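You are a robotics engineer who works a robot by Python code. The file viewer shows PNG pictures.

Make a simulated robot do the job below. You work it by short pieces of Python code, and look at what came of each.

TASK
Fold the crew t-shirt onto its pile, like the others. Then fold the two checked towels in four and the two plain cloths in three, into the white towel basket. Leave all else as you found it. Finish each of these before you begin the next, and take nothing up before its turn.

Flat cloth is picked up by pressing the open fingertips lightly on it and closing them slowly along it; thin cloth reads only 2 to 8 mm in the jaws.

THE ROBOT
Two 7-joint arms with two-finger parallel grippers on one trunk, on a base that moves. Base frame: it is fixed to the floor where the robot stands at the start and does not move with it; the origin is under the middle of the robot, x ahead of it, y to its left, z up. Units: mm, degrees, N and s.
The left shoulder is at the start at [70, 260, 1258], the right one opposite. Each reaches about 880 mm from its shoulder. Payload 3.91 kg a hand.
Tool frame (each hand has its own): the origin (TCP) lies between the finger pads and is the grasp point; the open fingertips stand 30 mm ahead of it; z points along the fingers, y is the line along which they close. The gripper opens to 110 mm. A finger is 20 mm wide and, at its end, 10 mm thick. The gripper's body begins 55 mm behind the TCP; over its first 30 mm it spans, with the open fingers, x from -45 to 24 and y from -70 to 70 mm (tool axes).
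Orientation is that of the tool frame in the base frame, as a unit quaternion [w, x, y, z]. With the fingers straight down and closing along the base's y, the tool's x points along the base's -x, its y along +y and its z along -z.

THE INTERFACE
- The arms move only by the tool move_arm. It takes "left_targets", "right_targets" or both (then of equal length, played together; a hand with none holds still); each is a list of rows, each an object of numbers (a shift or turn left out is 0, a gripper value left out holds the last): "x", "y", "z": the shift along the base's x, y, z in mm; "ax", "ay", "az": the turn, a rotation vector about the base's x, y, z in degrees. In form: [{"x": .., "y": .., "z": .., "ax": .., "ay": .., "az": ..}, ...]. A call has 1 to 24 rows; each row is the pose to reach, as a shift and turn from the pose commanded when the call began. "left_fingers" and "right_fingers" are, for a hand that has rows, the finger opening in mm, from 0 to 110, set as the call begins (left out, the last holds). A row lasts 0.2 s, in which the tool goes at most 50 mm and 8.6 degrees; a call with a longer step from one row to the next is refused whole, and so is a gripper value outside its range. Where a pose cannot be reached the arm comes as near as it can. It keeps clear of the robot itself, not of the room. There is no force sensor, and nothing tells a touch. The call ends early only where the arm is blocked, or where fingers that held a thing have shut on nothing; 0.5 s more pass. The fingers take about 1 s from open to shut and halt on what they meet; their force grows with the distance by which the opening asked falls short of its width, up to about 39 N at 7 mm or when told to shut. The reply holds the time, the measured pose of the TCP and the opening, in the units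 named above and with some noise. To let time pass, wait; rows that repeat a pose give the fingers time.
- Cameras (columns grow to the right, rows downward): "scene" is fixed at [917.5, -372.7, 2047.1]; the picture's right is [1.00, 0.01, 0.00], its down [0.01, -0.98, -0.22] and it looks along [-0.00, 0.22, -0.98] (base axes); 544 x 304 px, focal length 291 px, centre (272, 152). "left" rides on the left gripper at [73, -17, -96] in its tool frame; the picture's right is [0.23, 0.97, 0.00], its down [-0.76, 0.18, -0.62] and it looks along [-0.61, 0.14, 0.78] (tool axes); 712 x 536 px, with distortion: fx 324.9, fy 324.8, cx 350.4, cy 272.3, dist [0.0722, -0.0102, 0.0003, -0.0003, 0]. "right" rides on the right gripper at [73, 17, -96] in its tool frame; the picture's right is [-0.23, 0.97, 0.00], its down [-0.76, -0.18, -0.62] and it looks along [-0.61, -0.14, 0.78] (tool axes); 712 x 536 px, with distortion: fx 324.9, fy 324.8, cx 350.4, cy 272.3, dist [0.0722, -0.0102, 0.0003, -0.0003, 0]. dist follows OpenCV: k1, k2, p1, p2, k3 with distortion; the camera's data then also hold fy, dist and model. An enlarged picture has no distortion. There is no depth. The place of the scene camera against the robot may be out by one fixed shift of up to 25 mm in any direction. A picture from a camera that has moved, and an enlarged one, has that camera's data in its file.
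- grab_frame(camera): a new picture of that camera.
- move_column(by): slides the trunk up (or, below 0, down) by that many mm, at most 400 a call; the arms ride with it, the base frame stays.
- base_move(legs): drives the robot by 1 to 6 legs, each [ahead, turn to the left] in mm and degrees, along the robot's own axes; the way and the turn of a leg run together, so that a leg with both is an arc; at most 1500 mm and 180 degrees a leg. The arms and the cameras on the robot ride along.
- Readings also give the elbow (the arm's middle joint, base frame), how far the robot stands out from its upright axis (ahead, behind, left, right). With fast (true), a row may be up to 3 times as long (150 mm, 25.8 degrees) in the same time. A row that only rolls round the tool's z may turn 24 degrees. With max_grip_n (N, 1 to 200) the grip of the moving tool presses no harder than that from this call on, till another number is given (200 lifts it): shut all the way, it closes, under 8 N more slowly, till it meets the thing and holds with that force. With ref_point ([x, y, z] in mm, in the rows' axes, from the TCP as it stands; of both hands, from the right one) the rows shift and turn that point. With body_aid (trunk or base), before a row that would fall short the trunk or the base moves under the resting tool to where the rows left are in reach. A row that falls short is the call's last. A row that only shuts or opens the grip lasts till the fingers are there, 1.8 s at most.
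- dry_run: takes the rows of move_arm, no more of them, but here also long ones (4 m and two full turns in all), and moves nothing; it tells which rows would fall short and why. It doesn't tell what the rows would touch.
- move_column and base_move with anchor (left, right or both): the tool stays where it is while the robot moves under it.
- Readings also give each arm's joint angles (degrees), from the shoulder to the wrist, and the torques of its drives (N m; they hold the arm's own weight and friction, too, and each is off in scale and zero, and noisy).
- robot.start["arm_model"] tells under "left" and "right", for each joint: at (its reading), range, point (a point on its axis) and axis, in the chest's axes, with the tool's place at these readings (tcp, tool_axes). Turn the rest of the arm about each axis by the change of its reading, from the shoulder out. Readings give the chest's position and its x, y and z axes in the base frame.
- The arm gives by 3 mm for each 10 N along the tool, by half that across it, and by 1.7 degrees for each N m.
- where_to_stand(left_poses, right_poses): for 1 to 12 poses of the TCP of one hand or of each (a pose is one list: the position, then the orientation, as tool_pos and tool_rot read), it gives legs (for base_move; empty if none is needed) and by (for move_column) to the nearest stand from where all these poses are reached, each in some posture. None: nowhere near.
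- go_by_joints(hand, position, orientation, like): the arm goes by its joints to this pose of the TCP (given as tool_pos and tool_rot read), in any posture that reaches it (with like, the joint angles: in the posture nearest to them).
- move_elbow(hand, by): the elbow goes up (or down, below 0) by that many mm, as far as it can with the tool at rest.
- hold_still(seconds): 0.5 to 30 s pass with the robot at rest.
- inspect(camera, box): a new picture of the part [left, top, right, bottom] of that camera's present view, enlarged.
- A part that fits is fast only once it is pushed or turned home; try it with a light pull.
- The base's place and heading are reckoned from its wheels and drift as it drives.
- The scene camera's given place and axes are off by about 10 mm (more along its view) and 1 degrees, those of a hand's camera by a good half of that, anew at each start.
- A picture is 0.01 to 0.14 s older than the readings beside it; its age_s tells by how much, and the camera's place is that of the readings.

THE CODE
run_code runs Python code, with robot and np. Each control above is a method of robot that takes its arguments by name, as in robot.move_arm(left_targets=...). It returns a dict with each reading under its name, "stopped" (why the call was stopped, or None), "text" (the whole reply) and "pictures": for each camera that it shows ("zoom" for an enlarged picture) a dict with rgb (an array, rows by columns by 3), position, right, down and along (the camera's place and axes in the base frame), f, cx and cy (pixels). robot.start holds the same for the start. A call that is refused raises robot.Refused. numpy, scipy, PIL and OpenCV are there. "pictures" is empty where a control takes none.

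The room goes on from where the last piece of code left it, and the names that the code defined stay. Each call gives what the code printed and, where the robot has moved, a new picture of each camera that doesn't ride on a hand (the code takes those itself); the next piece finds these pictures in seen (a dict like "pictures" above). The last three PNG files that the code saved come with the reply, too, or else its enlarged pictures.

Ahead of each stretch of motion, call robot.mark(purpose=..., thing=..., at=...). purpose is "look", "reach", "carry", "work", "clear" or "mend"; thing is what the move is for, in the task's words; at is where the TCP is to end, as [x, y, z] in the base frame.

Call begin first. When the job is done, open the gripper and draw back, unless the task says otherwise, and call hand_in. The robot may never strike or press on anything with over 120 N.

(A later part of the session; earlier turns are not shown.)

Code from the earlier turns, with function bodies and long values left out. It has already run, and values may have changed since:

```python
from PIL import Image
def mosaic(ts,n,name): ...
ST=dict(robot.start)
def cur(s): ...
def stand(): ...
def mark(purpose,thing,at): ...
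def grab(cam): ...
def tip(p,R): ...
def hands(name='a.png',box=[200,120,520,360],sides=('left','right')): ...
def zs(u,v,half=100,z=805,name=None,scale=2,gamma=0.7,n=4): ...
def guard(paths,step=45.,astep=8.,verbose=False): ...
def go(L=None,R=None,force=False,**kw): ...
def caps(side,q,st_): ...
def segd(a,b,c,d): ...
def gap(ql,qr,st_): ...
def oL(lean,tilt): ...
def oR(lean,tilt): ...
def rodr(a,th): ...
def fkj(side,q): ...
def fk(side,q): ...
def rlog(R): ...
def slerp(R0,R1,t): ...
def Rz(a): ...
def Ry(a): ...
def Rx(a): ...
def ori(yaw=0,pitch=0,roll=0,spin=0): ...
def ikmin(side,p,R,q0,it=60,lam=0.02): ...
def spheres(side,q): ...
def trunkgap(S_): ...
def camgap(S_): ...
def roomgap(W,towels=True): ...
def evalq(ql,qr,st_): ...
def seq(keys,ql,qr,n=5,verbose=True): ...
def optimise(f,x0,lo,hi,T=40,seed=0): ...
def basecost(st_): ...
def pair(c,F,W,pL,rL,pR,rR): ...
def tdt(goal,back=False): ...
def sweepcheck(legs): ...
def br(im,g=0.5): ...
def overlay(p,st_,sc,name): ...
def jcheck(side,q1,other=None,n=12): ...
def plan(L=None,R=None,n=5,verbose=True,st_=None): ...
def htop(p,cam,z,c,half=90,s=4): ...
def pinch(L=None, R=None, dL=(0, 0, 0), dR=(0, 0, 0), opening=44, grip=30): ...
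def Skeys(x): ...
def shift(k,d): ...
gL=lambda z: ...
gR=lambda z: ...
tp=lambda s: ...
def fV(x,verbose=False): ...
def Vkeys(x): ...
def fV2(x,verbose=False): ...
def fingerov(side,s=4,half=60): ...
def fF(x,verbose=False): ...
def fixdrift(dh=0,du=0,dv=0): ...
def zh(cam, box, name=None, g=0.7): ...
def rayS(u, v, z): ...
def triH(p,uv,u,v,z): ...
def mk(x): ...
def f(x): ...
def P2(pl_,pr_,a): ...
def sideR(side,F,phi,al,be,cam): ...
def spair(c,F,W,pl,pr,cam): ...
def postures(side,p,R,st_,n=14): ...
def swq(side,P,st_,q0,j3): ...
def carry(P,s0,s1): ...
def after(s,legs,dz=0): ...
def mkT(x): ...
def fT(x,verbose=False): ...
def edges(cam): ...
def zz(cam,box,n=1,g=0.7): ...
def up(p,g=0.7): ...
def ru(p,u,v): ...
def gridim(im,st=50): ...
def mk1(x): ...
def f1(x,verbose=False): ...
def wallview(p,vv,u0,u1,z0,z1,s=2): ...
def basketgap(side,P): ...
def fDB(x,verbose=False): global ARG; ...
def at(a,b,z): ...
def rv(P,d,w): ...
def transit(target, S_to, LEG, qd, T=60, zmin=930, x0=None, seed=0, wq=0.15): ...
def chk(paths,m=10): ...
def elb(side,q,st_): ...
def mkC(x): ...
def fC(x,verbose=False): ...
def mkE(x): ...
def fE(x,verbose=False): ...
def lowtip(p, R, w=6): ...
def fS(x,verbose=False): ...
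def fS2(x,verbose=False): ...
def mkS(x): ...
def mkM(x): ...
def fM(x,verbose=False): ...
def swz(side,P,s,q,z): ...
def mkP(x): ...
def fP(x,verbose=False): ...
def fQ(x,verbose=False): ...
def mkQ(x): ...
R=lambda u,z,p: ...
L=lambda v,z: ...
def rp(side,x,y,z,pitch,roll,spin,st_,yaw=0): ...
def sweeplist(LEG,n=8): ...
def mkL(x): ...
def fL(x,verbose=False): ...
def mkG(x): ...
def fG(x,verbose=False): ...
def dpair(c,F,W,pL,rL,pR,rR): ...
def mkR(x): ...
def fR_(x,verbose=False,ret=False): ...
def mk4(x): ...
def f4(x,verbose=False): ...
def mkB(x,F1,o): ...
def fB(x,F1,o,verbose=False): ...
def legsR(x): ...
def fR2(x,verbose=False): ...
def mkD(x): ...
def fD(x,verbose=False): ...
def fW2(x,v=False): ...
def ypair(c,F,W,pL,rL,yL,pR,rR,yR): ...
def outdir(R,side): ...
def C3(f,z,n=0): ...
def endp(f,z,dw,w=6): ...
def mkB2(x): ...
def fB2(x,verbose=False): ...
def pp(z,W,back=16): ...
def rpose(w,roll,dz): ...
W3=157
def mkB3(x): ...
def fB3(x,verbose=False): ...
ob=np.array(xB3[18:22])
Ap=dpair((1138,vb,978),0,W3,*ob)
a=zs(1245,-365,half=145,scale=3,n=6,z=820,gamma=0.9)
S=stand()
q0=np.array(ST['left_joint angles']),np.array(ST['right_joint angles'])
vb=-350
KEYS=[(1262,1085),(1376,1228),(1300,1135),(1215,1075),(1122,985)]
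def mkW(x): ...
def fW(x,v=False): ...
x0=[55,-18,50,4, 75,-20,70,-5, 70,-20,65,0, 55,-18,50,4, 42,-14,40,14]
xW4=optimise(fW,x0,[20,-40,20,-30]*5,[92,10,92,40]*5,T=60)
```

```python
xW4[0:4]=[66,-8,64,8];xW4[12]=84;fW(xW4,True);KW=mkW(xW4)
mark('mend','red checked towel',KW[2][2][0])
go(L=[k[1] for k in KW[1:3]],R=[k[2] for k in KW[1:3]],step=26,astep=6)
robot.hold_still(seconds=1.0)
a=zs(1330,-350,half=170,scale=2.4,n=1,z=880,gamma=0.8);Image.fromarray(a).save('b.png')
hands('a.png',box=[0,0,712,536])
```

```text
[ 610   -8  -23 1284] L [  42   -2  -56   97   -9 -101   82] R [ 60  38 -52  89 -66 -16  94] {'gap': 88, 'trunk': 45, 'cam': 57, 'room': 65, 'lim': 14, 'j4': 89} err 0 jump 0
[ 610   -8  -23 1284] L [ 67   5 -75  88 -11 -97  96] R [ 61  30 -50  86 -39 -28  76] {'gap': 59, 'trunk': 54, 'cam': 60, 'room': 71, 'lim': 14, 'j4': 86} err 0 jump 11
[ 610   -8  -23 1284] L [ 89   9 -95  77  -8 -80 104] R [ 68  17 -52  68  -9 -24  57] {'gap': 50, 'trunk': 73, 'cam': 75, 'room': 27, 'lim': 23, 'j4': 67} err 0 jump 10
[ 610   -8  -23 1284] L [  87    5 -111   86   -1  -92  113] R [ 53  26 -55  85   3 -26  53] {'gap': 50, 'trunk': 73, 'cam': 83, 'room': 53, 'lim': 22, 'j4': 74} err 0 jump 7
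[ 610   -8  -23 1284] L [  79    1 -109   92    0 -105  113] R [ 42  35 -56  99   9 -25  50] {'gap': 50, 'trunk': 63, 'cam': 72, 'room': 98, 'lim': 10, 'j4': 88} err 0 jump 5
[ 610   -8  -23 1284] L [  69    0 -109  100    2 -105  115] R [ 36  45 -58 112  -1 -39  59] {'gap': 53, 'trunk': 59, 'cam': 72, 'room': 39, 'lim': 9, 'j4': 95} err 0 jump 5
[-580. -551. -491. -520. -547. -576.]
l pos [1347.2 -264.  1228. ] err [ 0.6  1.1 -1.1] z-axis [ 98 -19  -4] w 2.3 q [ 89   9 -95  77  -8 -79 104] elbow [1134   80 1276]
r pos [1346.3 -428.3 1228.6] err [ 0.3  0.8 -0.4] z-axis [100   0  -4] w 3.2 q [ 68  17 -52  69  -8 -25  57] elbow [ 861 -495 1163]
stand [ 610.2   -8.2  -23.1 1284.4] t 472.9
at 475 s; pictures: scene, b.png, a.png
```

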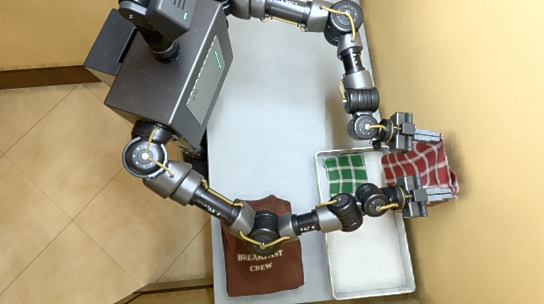

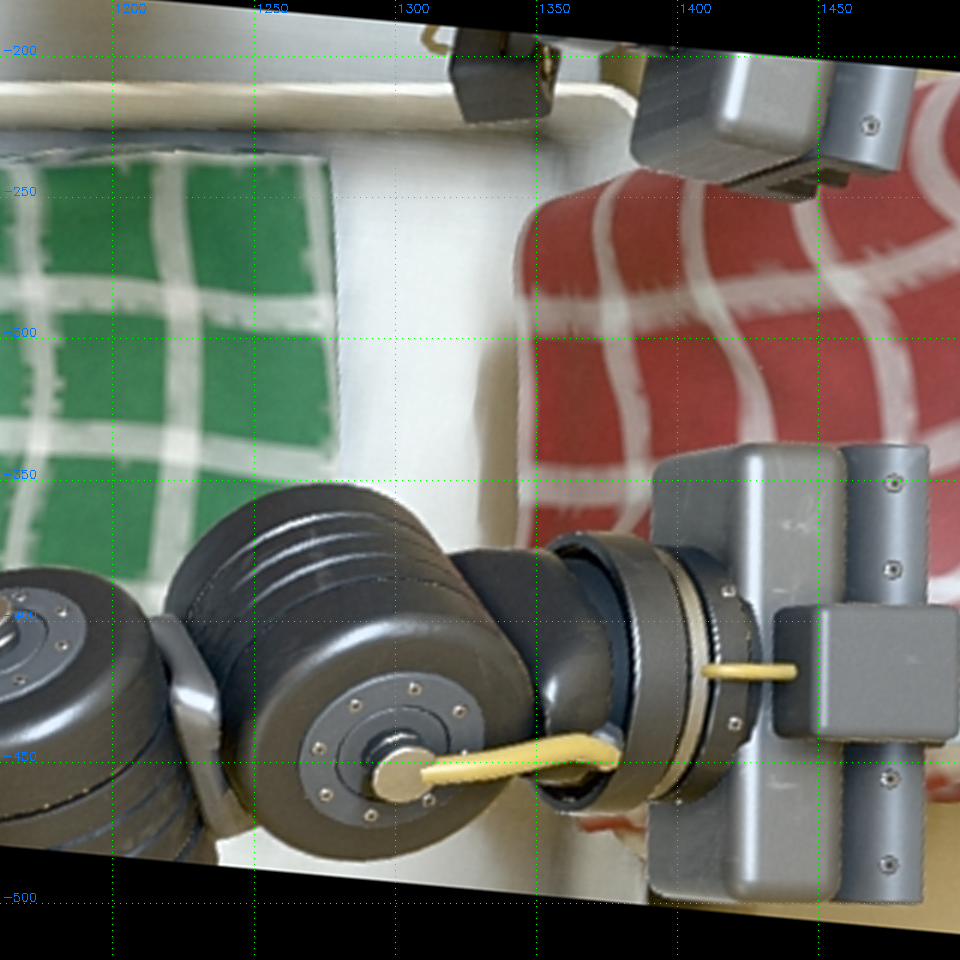

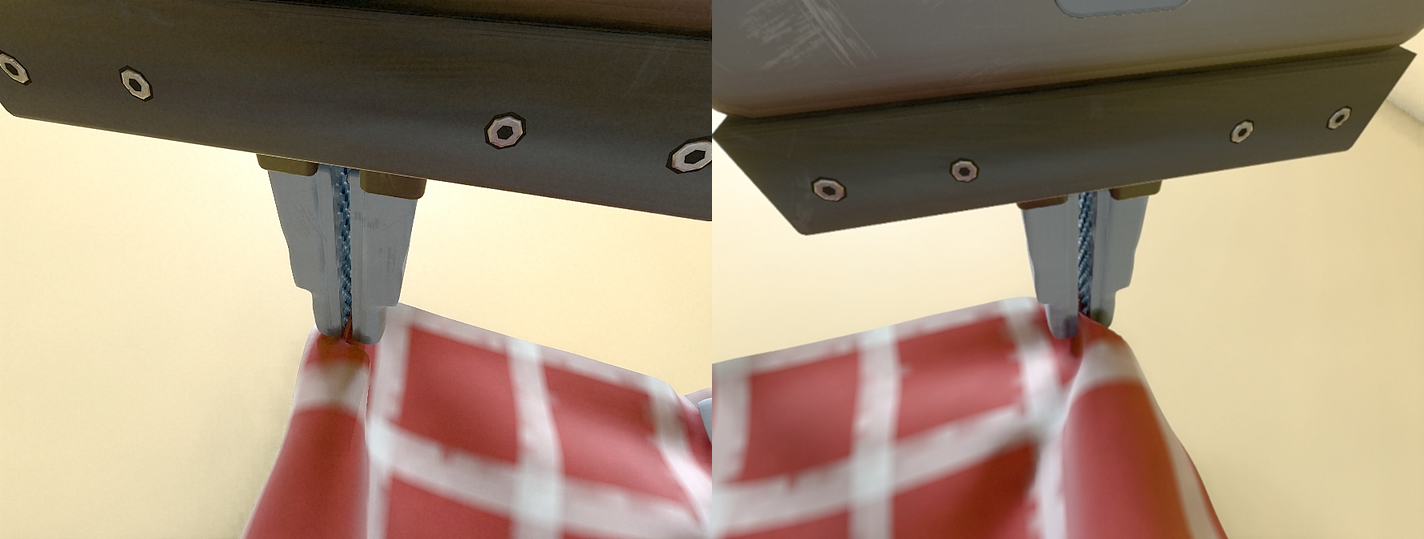

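```python
S=stand();q0=np.array(ST['left_joint angles']),np.array(ST['right_joint angles'])
KEYS=[(1366,1168),(1258,1124),(1188,1070),(1115,992)]
x0=[88,-11,88,0, 88,-11,88,1, 80,-10,84,2, 66,-16,68,0]
xW5=optimise(fW,x0,[20,-40,20,-30]*4,[92,10,92,40]*4,T=30);print(np.round(xW5).astype(int).reshape(-1,4));fW(xW5,True);KW=mkW(xW5)
mark('work','red checked towel',[1270,-430,840])
go(L=[k[1] for k in KW[1:4]],R=[k[2] for k in KW[1:4]],step=[16,16,16],astep=6)
a=zs(1245,-355,half=165,scale=2.6,n=1,z=820,gamma=0.9);Image.fromarray(a).save('b.png')
```

```text
Traceback (most recent call last):
  File "code271", line 4, in <module>
    xW5=optimise(fW,x0,[20,-40,20,-30]*4,[92,10,92,40]*4,T=30);print(np.round(xW5).astype(int).reshape(-1,4));fW(xW5,True);KW=mkW(xW5)
  File "code68", line 2, in optimise
    rng=np.random.default_rng(seed);x=np.array(x0,float);lo=np.array(lo,float);hi=np.array(hi,float);c=f(x);t0=time.time();n=0
                                                                                                       ~^^^
  File "code269", line 11, in fW
    return c+(w*(np.abs(X[:,0]-88)+np.abs(X[:,2]-88)+np.abs(X[:,1])+np.abs(X[:,3])+np.abs(X[:,0]-X[:,2]))).sum()+sum(3*max(0,-6-q[1]) for a in out for q in a)
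              ~^^~~~~~~~~~~~~~~~~~~~~~~~~~~~~~~~~~~~~~~~~~~~~~~~~~~~~~~~~~~~~~~~~~~~~~~~~~~~~~~~~~~~~~~~~
ValueError: operands could not be broadcast together with shapes (5,) (4,)
at 475 s; pictures: none, as the robot has not moved
```

```python
def fW(x,v=False):
    K=mkW(x);c,out=seq(K,*q0,n=3,verbose=v);X=np.array(x).reshape(-1,4)
    E=np.array([elb('right',a[1],S) for a in out]);c+=0.6*np.maximum(0,-570-E[1:,1]).sum()
    if v: print(np.round(E[:,1]))
    w=np.array([0.15,0.15,0.1,0.05])
    return c+(w*(np.abs(X[:,0]-88)+np.abs(X[:,2]-88)+np.abs(X[:,1])+np.abs(X[:,3])+np.abs(X[:,0]-X[:,2]))).sum()+sum(3*max(0,-6-q[1]) for a in out for q in a)+sum(2*max(0,-103-q[5]) for a in out for q in a)
xW5=optimise(fW,x0,[20,-40,20,-30]*4,[92,10,92,40]*4,T=30);print(np.round(xW5).astype(int).reshape(-1,4));c=fW(xW5,True);KW=mkW(xW5);assert c<40
mark('work','red checked towel',[1270,-430,840])
go(L=[k[1] for k in KW[1:4]],R=[k[2] for k in KW[1:4]],step=[16,16,16],astep=6)
a=zs(1245,-355,half=165,scale=2.6,n=1,z=820,gamma=0.9);Image.fromarray(a).save('b.png')
```

```text
evals 2519 cost 20.2
[[ 88  -4  88   8]
 [ 88 -11  88   0]
 [ 84 -18  88  -1]
 [ 68 -20  72  -2]]
[ 610   -8  -23 1284] L [ 89   9 -95  76  -9 -80 104] R [ 68  17 -52  68  -9 -24  57] {'gap': 50, 'trunk': 79, 'cam': 88, 'room': 27, 'lim': 31, 'j4': 67} err 0 jump 0
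[ 610   -8  -23 1284] L [  85    3 -100   70   -6  -86  107] R [ 64  19 -53  65 -10 -10  56] {'gap': 50, 'trunk': 68, 'cam': 85, 'room': 31, 'lim': 25, 'j4': 64} err 0 jump 4
[ 610   -8  -23 1284] L [  85    4 -109   91   -4  -99  113] R [ 49  30 -53  95   3 -29  52] {'gap': 50, 'trunk': 70, 'cam': 77, 'room': 73, 'lim': 15, 'j4': 76} err 0 jump 11
[ 610   -8  -23 1284] L [  83    2 -116  100   -2 -103  120] R [ 38  37 -55 105  13 -29  46] {'gap': 54, 'trunk': 66, 'cam': 77, 'room': 88, 'lim': 12, 'j4': 94} err 0 jump 3
[ 610   -8  -23 1284] L [  70    2 -108  104    1 -103  115] R [ 33  45 -57 114   5 -41  53] {'gap': 63, 'trunk': 63, 'cam': 75, 'room': 40, 'lim': 11, 'j4': 101} err 0 jump 4
[-491. -499. -536. -546. -569.]
l pos [1160.7 -260.4 1071.4] err [ 1.1  1.3 -1.3] z-axis [ 95 -31  -9] w 2.3 q [  83    2 -117  100    0 -103  119] elbow [1115   43 1227]
r pos [1158.4 -427.9 1070.8] err [ 0.4  0.8 -0.4] z-axis [100  -1  -4] w 3.2 q [ 38  37 -56 106  14 -30  46] elbow [ 687 -551 1045]
stand [ 610.2   -8.2  -23.1 1284.2] t 479.6
at 480 s; pictures: scene, b.png
```

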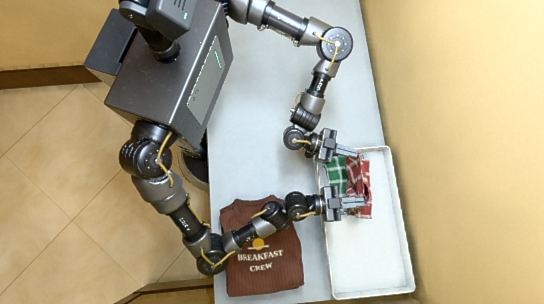

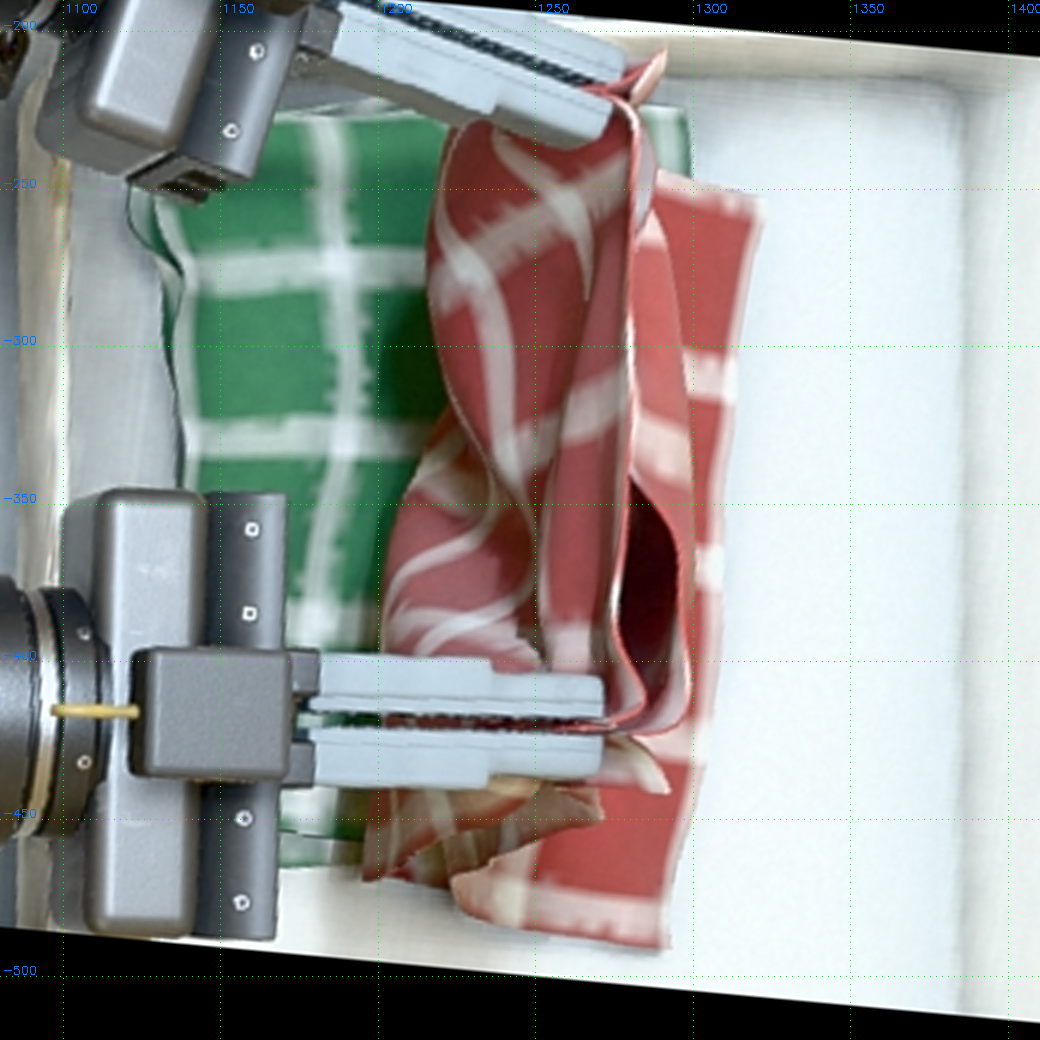

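```python
chk({'left':[KW[4][1]],'right':[KW[4][2]]},12)
go(L=[KW[4][1]],R=[KW[4][2]],step=16,astep=6)
a=zs(1245,-355,half=165,scale=2.6,n=1,z=820,gamma=0.9);Image.fromarray(a).save('b.png')
hands('a.png',box=[0,0,712,536])
```

```text
basket gap {'left': 110, 'right': 102}
l pos [1089.5 -259.5 1001.1] err [ 0.7  1.3 -1.3] z-axis [ 87 -34 -35] w 2.3 q [  71    2 -110  104    3 -103  115] elbow [1097   51 1151]
r pos [1086.4 -427.8 1000.5] err [-0.1  0.3 -0.7] z-axis [ 95  -3 -31] w 3.2 q [ 33  45 -57 115   6 -42  53] elbow [ 635 -573 1051]
stand [ 610.2   -8.2  -23.1 1284.3] t 481.7
at 482 s; pictures: scene, b.png, a.png
```

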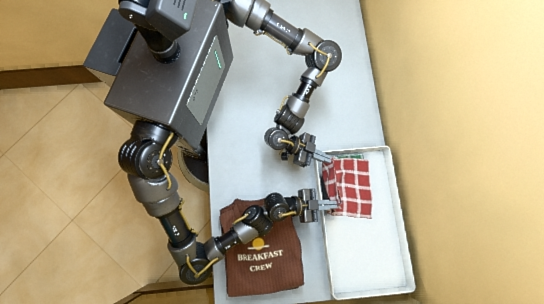

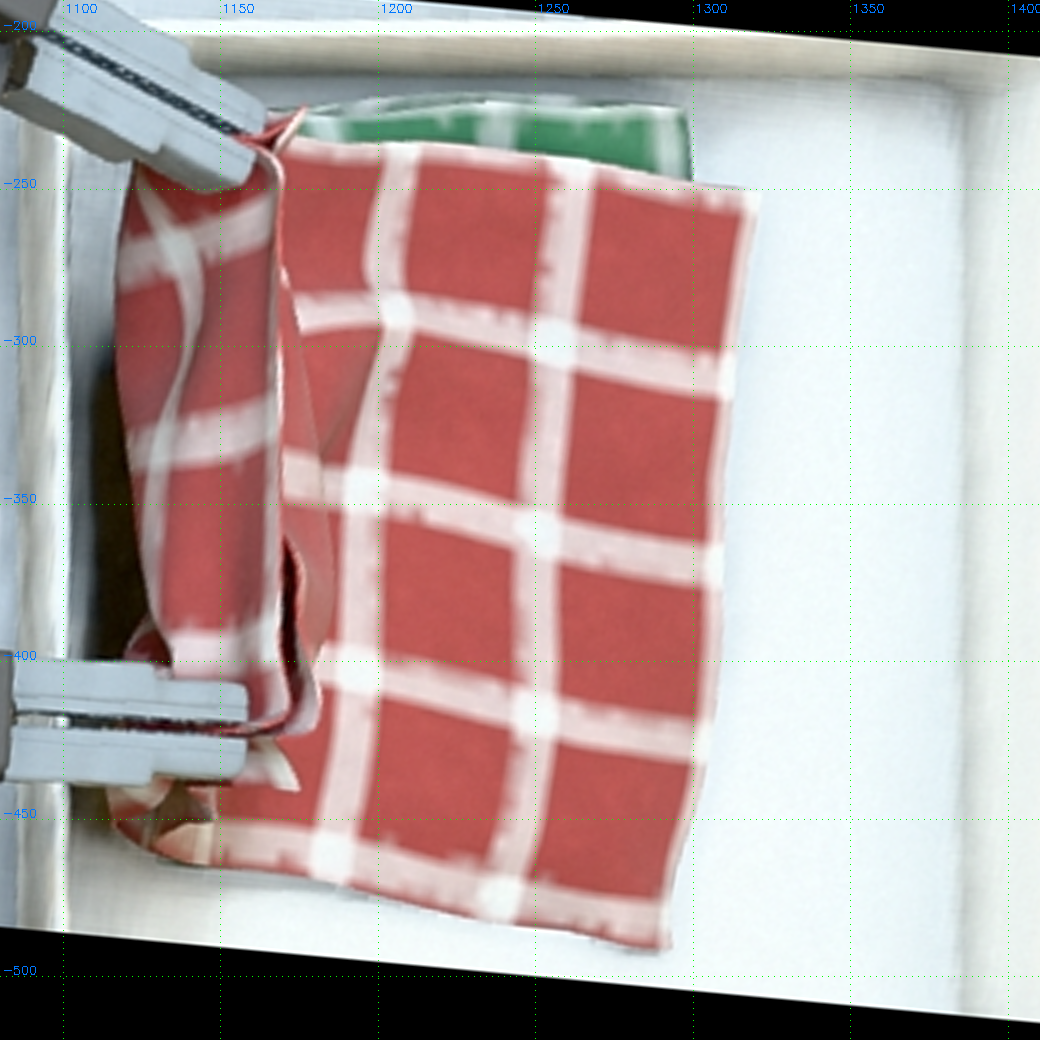

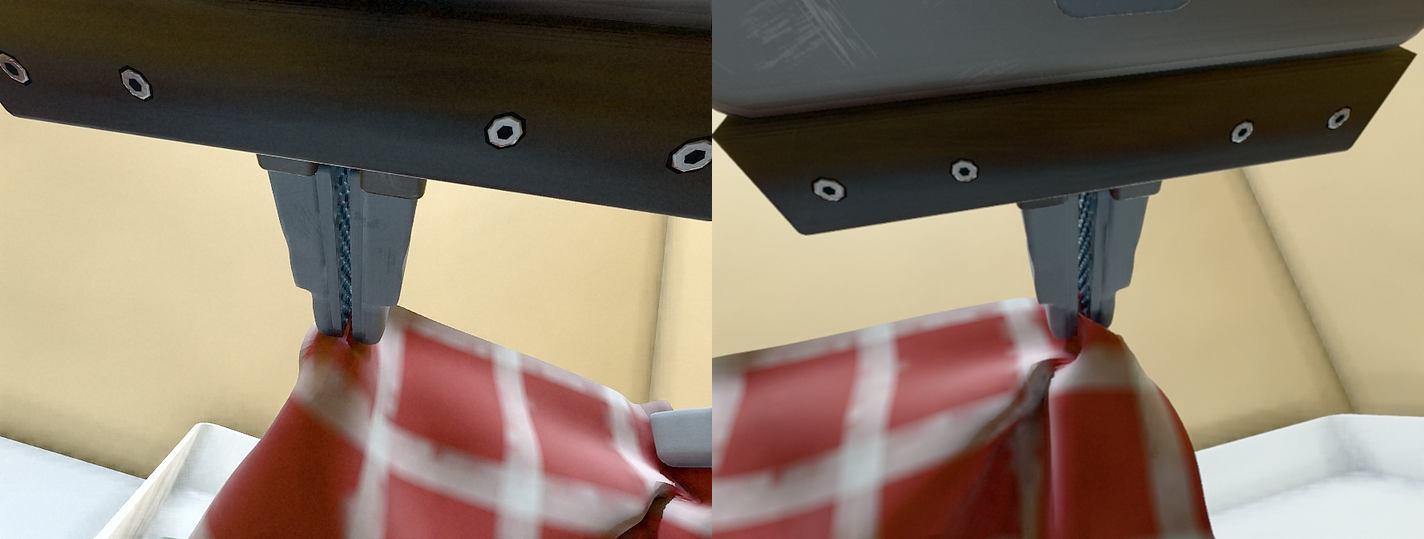

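```python
S=stand();q0=np.array(ST['left_joint angles']),np.array(ST['right_joint angles'])
FB_=-6.4;fb=Rz(FB_)@[1,0,0];nb=Rz(FB_)@[0,1,0];hb=np.array([1306.5,-371.5,0])
def CB(f,z,n=0): return hb+fb*f+nb*n+[0,0,z]
KEYS=[(-150,962,-3),(-95,925,-5),(-48,866,FB_)]
def mkW(x):
    X=np.array(x).reshape(-1,6)
    K=[(S,cur('left'),cur('right'))]+[(S,*ypair(CB(f,z),F,W3+1,*a)) for (f,z,F),a in zip(KEYS,X)]
    a=X[3];K.append((S,lowtip(CB(-16,811,W3/2),ori(FB_+a[2],a[0],a[1],0)),lowtip(CB(-16,811,-W3/2),ori(FB_+a[5],a[3],a[4],0))))
    return K
def fW(x,v=False):
    K=mkW(x);c,out=seq(K,*q0,n=3,verbose=v);X=np.array(x).reshape(-1,6)
    E=np.array([elb('right',a[1],S) for a in out]);c+=0.6*np.maximum(0,-570-E[1:,1]).sum()
    g=[min(basketgap('left',k[1]),basketgap('right',k[2])) for k in K[-2:]];c+=3*sum(max(0,13-a) for a in g)
    if v: print(np.round(E[:,1]),np.round(g))
    w=np.array([0.03,0.05,0.12,0.4]);pt=np.array([65,50,35,25])
    return c+(w*(np.abs(X[:,0]-pt)+np.abs(X[:,3]-pt)+np.abs(X[:,[1,4]]).sum(1)+0.6*np.abs(X[:,[2,5]]).sum(1))).sum()+sum(3*max(0,-6-q[1]) for a in out for q in a)+sum(2*max(0,-103-q[5]) for a in out for q in a)
x0=[60,-18,0,62,0,0, 48,-16,0,50,0,0, 35,-14,0,42,0,0, 27,-14,0,38,0,0]
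xW6=optimise(fW,x0,[10,-40,-25,10,-30,-25]*4,[92,10,15,92,40,15]*4,T=60);print(np.round(xW6).astype(int).reshape(-1,6));c=fW(xW6,True);KW=mkW(xW6)
```

```text
evals 4347 cost 43.3
[[ 64 -21  -3  63   0  -1]
 [ 51 -14  -5  50   0   1]
 [ 36 -10  -1  35   0   0]
 [ 27 -14  -8  35   0   0]]
[ 610   -8  -23 1284] L [  71    2 -109  104    3 -103  114] R [ 33  45 -57 114   5 -41  53] {'gap': 64, 'trunk': 63, 'cam': 75, 'room': 40, 'lim': 12, 'j4': 103} err 0 jump 0
[ 610   -8  -23 1284] L [  70    9 -108  100    3  -85  112] R [ 40  39 -57 106 -10 -46  65] {'gap': 66, 'trunk': 67, 'cam': 79, 'room': 37, 'lim': 17, 'j4': 99} err 0 jump 6
[ 610   -8  -23 1284] L [ 53   8 -73  86 -15 -74  96] R [ 50  30 -55  87 -35 -43  77] {'gap': 64, 'trunk': 71, 'cam': 87, 'room': 45, 'lim': 31, 'j4': 86} err 0 jump 12
[ 610   -8  -23 1284] L [ 51  -1 -53  60 -27 -67  90] R [ 59  16 -56  55 -46 -37  75] {'gap': 50, 'trunk': 51, 'cam': 88, 'room': 82, 'lim': 21, 'j4': 55} err 0 jump 13
[ 610   -8  -23 1284] L [ 57  -6 -46  32 -32 -43  77] R [ 61   6 -60  30 -34 -25  64] {'gap': 54, 'trunk': 45, 'cam': 92, 'room': 98, 'lim': 17, 'j4': 30} err 0 jump 12
[-570. -560. -535. -476. -421.] [36.  4.]
at 482 s; pictures: none, as the robot has not moved
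```

```python
chk({'left':[k[1] for k in KW[1:4]],'right':[k[2] for k in KW[1:4]]},15)
go(L=[k[1] for k in KW[1:4]],R=[k[2] for k in KW[1:4]],step=18,astep=6)
a=zs(1245,-355,half=165,scale=2.6,n=1,z=820,gamma=0.9);Image.fromarray(a).save('b.png')
hands('a.png',box=[0,0,712,536])
pl=grab('left');pr=grab('right')
mosaic([htop(pl,'left',810,(1290,-270),half=80,s=4.5),htop(pr,'right',808,(1280,-460),half=80,s=4.5)],2,'c.png')
```

```text
basket gap {'left': 36, 'right': 37}
l pos [1252.  -279.3  888.3] err [ 0.9  0.9 -1.6] z-axis [ 55 -25 -80] w 2.3 q [ 51  -1 -55  60 -29 -65  93] elbow [1045   55 1062]
r pos [1233.1 -442.4  890.1] err [ 0.2  0.7 -0.5] z-axis [ 57  -5 -82] w 3.2 q [ 58  16 -55  56 -46 -38  74] elbow [ 841 -479 1103]
stand [ 610.2   -8.2  -23.1 1285.4] t 485.4
at 486 s; pictures: scene, b.png, a.png, c.png
```

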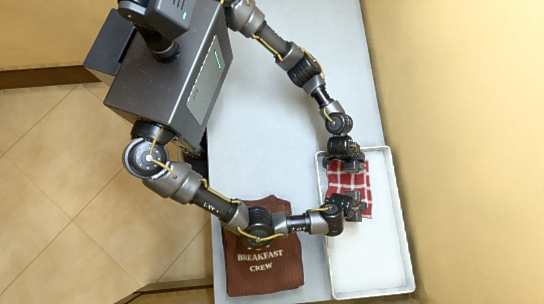

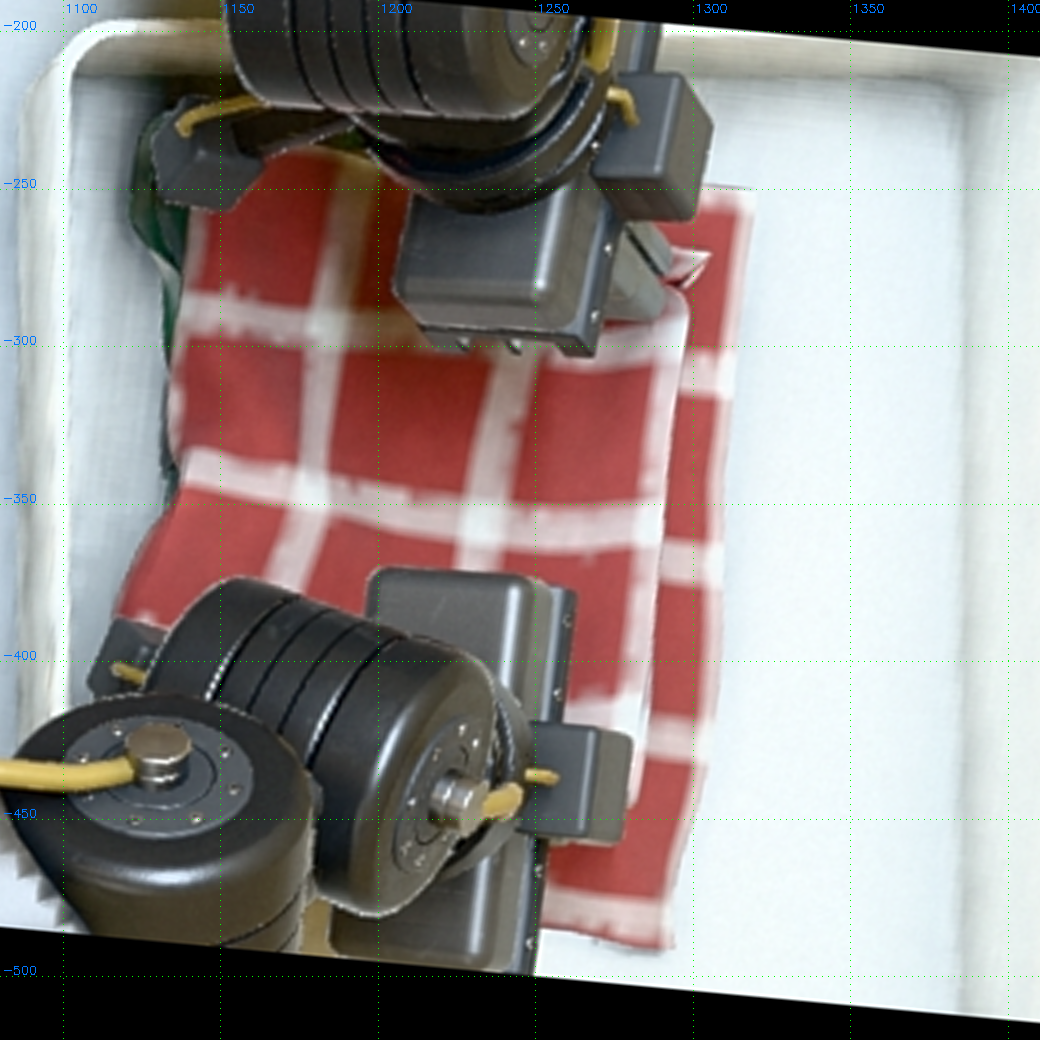

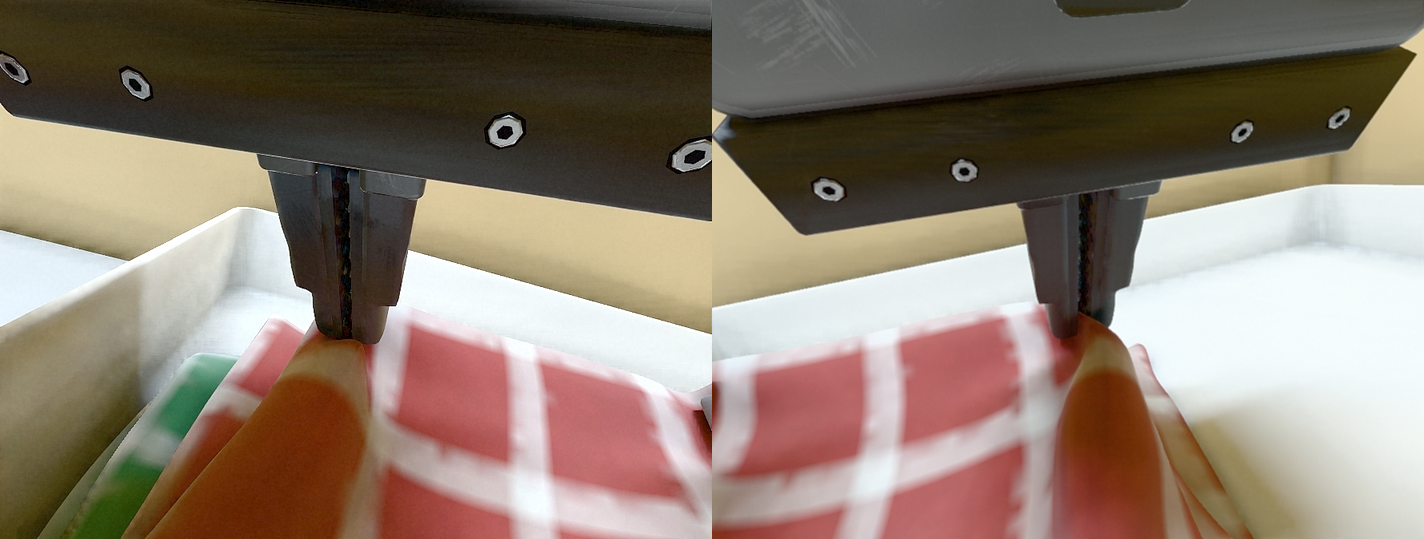

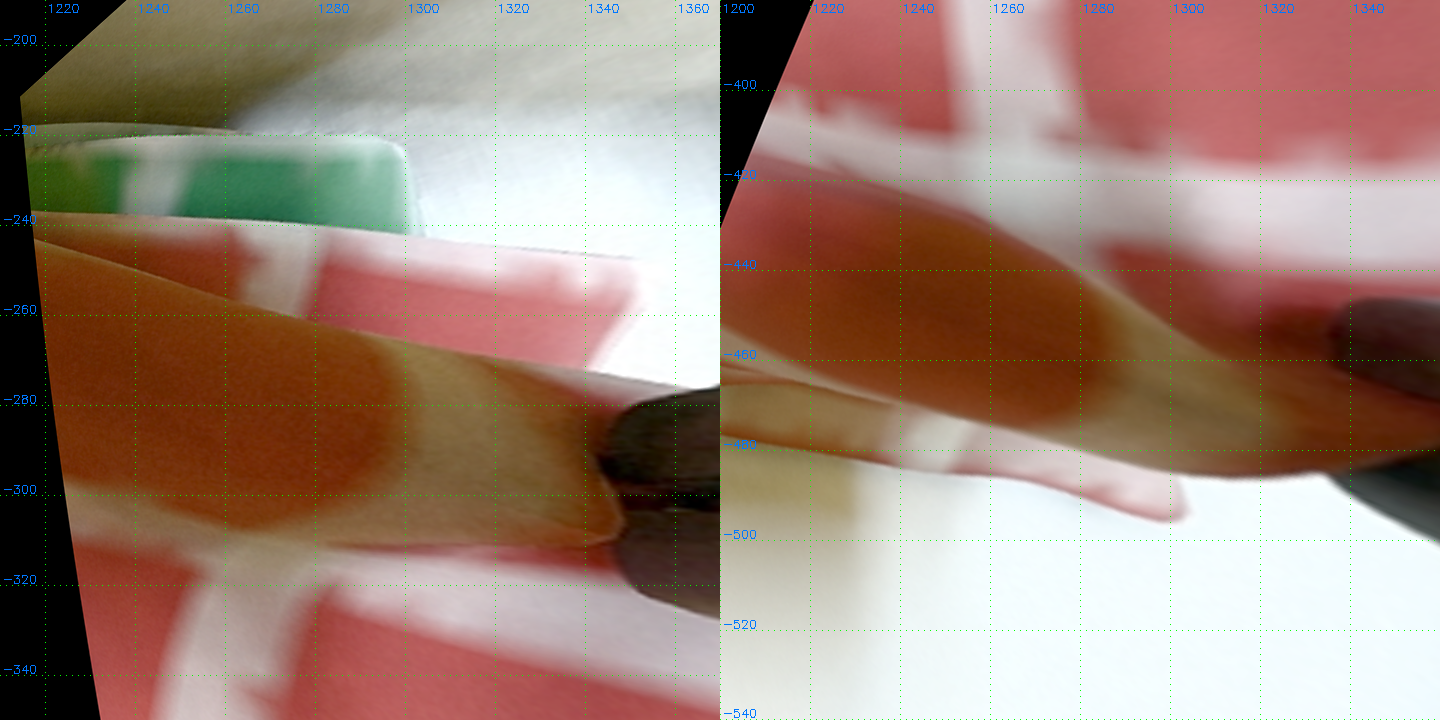

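```python
q0=np.array(ST['left_joint angles']),np.array(ST['right_joint angles']);hb=np.array([1304,-371.5,0])
def mkF(x):
    RL=ori(FB_+x[2],x[0],x[1],0);RR=ori(FB_+x[5],x[3],x[4],0)
    a=lowtip(CB(-17,x[6],W3/2-1),RL),lowtip(CB(-17,806,-W3/2-1),RR)
    b=lowtip(CB(-17,x[6],W3/2+9),RL,24),lowtip(CB(-17,805,-W3/2-15),RR,32)
    return [(S,cur('left'),cur('right')),(S,*a),(S,*b)]
def fF(x,v=False):
    K=mkF(x);c,out=seq(K,*q0,n=3,verbose=v)
    g=[basketgap('left',k[1]) for k in K[1:]]+[basketgap('right',k[2]) for k in K[1:]]
    if v: print(np.round(g))
    return c+4*sum(max(0,9-a) for a in g)+0.6*(x[6]-808)+0.2*(abs(x[0]-25)+abs(x[3]-25))+0.3*abs(x[1])+0.6*abs(x[4]-2)+0.15*(abs(x[2])+abs(x[5]))+sum(3*max(0,-8-q[1]) for a in out for q in a)
xF=optimise(fF,[27,-14,-8,35,0,0,822],[0,-30,-30,10,-10,-20,808],[60,10,20,50,15,15,835],T=30);print(np.round(xF,1));fF(xF,True)
```

```text
evals 4583 cost 15.1
[ 27.8  -7.5  -9.4  36.9   2.   -0.1 822. ]
[ 610   -8  -23 1284] L [ 51  -1 -54  60 -29 -66  93] R [ 58  16 -55  55 -46 -38  74] {'gap': 50, 'trunk': 51, 'cam': 91, 'room': 113, 'lim': 21, 'j4': 55} err 0 jump 0
[ 610   -8  -23 1284] L [ 58  -8 -50  31 -32 -49  81] R [ 59   8 -58  33 -34 -24  62] {'gap': 51, 'trunk': 41, 'cam': 92, 'room': 95, 'lim': 14, 'j4': 31} err 0 jump 12
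[ 610   -8  -23 1284] L [ 57  -6 -49  35 -34 -51  82] R [ 60   8 -58  30 -34 -22  61] {'gap': 65, 'trunk': 42, 'cam': 94, 'room': 95, 'lim': 15, 'j4': 30} err 0 jump 1
[ 9. 12. 29. 27.]
at 486 s; pictures: none, as the robot has not moved
```

```python
KF=mkF(xF);RR=KF[1][2][1]
aR=lowtip(CB(-17,808,-W3/2-1),RR);bR=lowtip(CB(-17,806,-W3/2-15),RR,32)
chk({'left':[KF[1][1],KF[2][1]],'right':[aR,bR]},8)
go(L=[KF[1][1]],R=[aR],step=13,astep=5,force=True)
hands('a.png',box=[120,120,600,480])
mark('clear','red checked towel',bR[0]+[0,0,80])
go(L=[KF[1][1],KF[2][1],KF[2][1]],R=[aR,bR,bR],lf=24,rf=32,step=16,force=True)
hands('b.png',box=[120,120,600,480])
```

```text
basket gap {'left': 9, 'right': 23}
l pos [1284.2 -283.8  852.7] err [ 0.7  1.2 -1.2] z-axis [ 41 -25 -87] w 2.3 q [ 58  -8 -49  31 -31 -49  80] elbow [1046    3 1107]
r pos [1260.5 -446.4  843.7] err [0.2 1.2 6. ] z-axis [ 60  -4 -80] w 3.2 q [ 59   9 -58  35 -34 -26  63] elbow [ 867 -437 1103]
stand [ 610.2   -8.2  -23.1 1285.4] t 487.9
l pos [1285.2 -274.8  854.3] err [ 0.6  0.3 -0.7] z-axis [ 41 -25 -87] w 24.2 q [ 57  -6 -49  35 -33 -51  81] elbow [1050   17 1099]
r pos [1260.2 -458.3  841.3] err [1.5 3.2 5.2] z-axis [ 60  -4 -80] w 32.0 q [ 59   9 -58  33 -34 -24  61] elbow [ 869 -438 1106]
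stand [ 610.2   -8.2  -23.1 1285.5] t 494.3
at 494 s; pictures: scene, a.png, b.png
```

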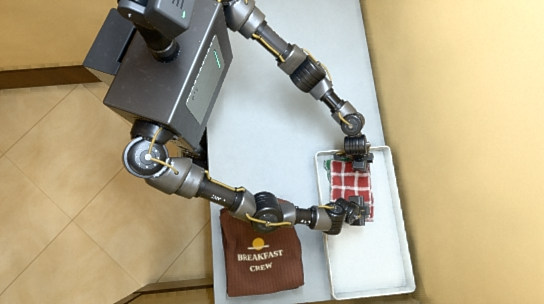

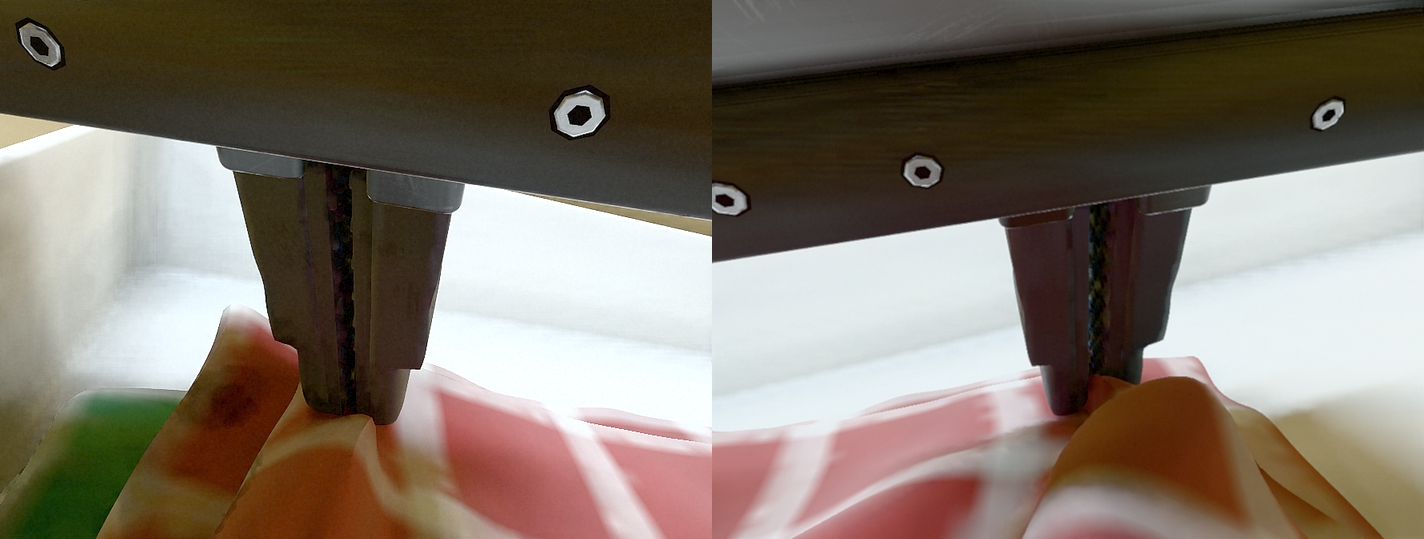

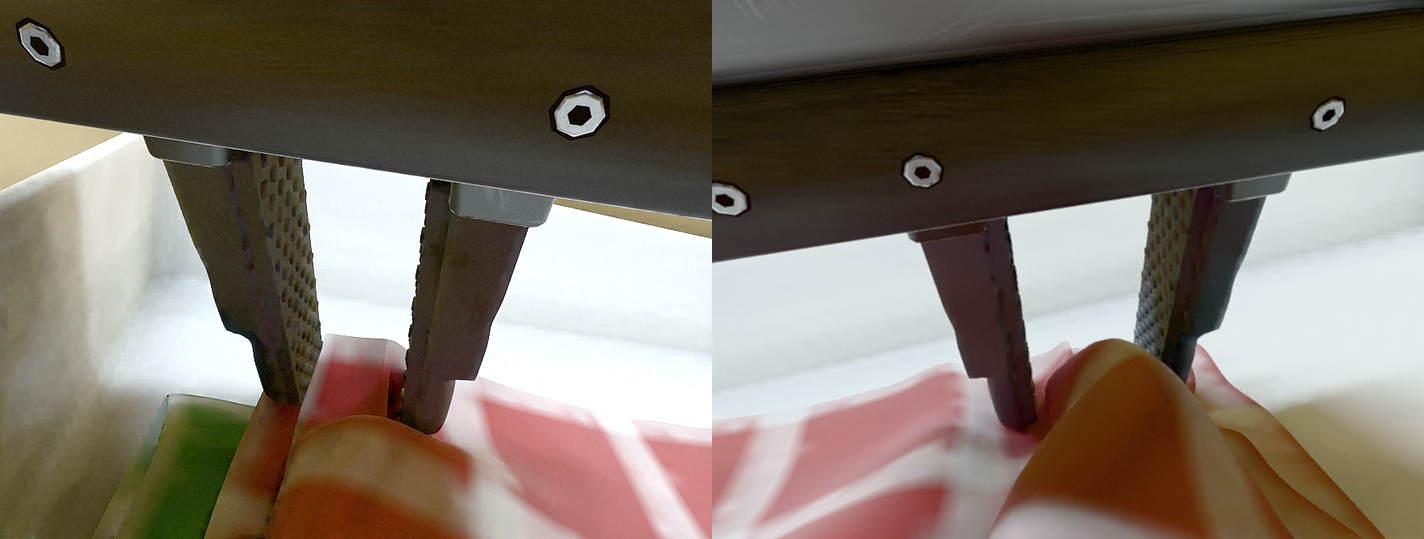

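```python
L1=(cur('left')[0]+[-8,0,45],cur('left')[1]);R1=(cur('right')[0]+[-8,0,55],cur('right')[1])
L2=tip((1120,-215,985),ori(-14,27,-12,0));R2=tip((1100,-450,985),ori(-6,30,6,0))
plan(L=[L1,L2],R=[R1,R2]);chk({'left':[L1,L2],'right':[R1,R2]},8)
mark('clear','red checked towel',R2[0])
go(L=[L1,L2],R=[R1,R2],step=[25,42])
a=zs(1235,-355,half=165,scale=2.6,n=4,z=825,gamma=0.9);Image.fromarray(a).save('b.png')
hands('a.png',box=[0,130,712,536])
```

```text
[ 610   -8  -23 1286] L [ 57  -6 -49  36 -33 -51  81] R [ 60   8 -58  30 -34 -22  60] {'gap': 80, 'trunk': 45, 'cam': 94, 'room': 95, 'lim': 17, 'j4': 29} err 0 jump 0
[ 610   -8  -23 1286] L [ 57  -4 -44  46 -42 -60  87] R [ 60  14 -55  47 -42 -31  68] {'gap': 79, 'trunk': 46, 'cam': 91, 'room': 102, 'lim': 17, 'j4': 34} err 0 jump 4
[ 610   -8  -23 1286] L [  24  -23   -6  108  -52 -113   61] R [ 62  36 -51  98 -84 -31 117] {'gap': 92, 'trunk': -14, 'cam': 28, 'room': 69, 'lim': 0, 'j4': 60} err 43 jump 22
basket gap {'left': 24, 'right': 27}
left q min [  24.  -23.  -47.   40.  -84. -112.   59.] max [ 57.  -2.   3. 108. -36. -54. 104.] end [  24.  -23.   -9.  108.  -45. -112.   59.] elbow [872. -18. 981.] [1058.   49. 1099.]
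right q min [ 56.  11. -57.  37. -84. -41.  63.] max [ 62.  36. -42.  98. -37. -26. 117.] end [ 62.  36. -51.  98. -84. -31. 117.] elbow [ 763. -576. 1107.] [ 861. -447. 1155.]
GUARD ['left J2 -23', 'left at a joint limit', 'right at a joint limit']
Traceback (most recent call last):
  File "code278", line 5, in <module>
    go(L=[L1,L2],R=[R1,R2],step=[25,42])
    ~~^^^^^^^^^^^^^^^^^^^^^^^^^^^^^^^^^^
  File "code62", line 24, in go
    if not force and not kw.get('dry'): raise RuntimeError('guard')
                                        ^^^^^^^^^^^^^^^^^^^^^^^^^^^
RuntimeError: guard
at 494 s; pictures: none, as the robot has not moved
```

```python
L1=(cur('left')[0]+[-8,0,45],cur('left')[1]);R1=(cur('right')[0]+[-8,0,55],cur('right')[1])
L2=tip((1115,-255,1000),ori(-3,55,-18,0));R2=tip((1115,-440,1000),ori(0,58,0,0))
plan(L=[L1,L2],R=[R1,R2]);chk({'left':[L1,L2],'right':[R1,R2]},8)
go(L=[L1,L2],R=[R1,R2],step=[25,42])
a=zs(1235,-355,half=165,scale=2.6,n=4,z=825,gamma=0.9);Image.fromarray(a).save('b.png')
hands('a.png',box=[0,130,712,536])
```

```text
[ 610   -8  -23 1286] L [ 57  -6 -49  36 -33 -51  81] R [ 60   8 -58  30 -34 -22  60] {'gap': 80, 'trunk': 45, 'cam': 94, 'room': 95, 'lim': 17, 'j4': 29} err 0 jump 0
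[ 610   -8  -23 1286] L [ 57  -4 -44  46 -42 -60  87] R [ 60  14 -55  47 -42 -31  68] {'gap': 79, 'trunk': 46, 'cam': 91, 'room': 102, 'lim': 17, 'j4': 34} err 0 jump 4
[ 610   -8  -23 1286] L [  46    4  -64  108  -41 -102  115] R [ 42  44 -46 114 -39 -46  82] {'gap': 82, 'trunk': 54, 'cam': 76, 'room': 62, 'lim': 13, 'j4': 66} err 0 jump 19
basket gap {'left': 24, 'right': 27}
l pos [1095.6 -244.4 1013.6] err [ 3.5  0.1 -2.8] z-axis [ 76 -35 -55] w 24.2 q [  45    4  -62  109  -45 -101  116] elbow [1030   90 1026]
r pos [1090.6 -439.2 1015.3] err [ 1.   0.8 -0.6] z-axis [ 84  -1 -54] w 32.2 q [ 44  44 -49 115 -39 -47  85] elbow [ 674 -590 1092]
stand [ 610.2   -8.2  -23.1 1284.5] t 496.8
at 497 s; pictures: scene, b.png, a.png
```

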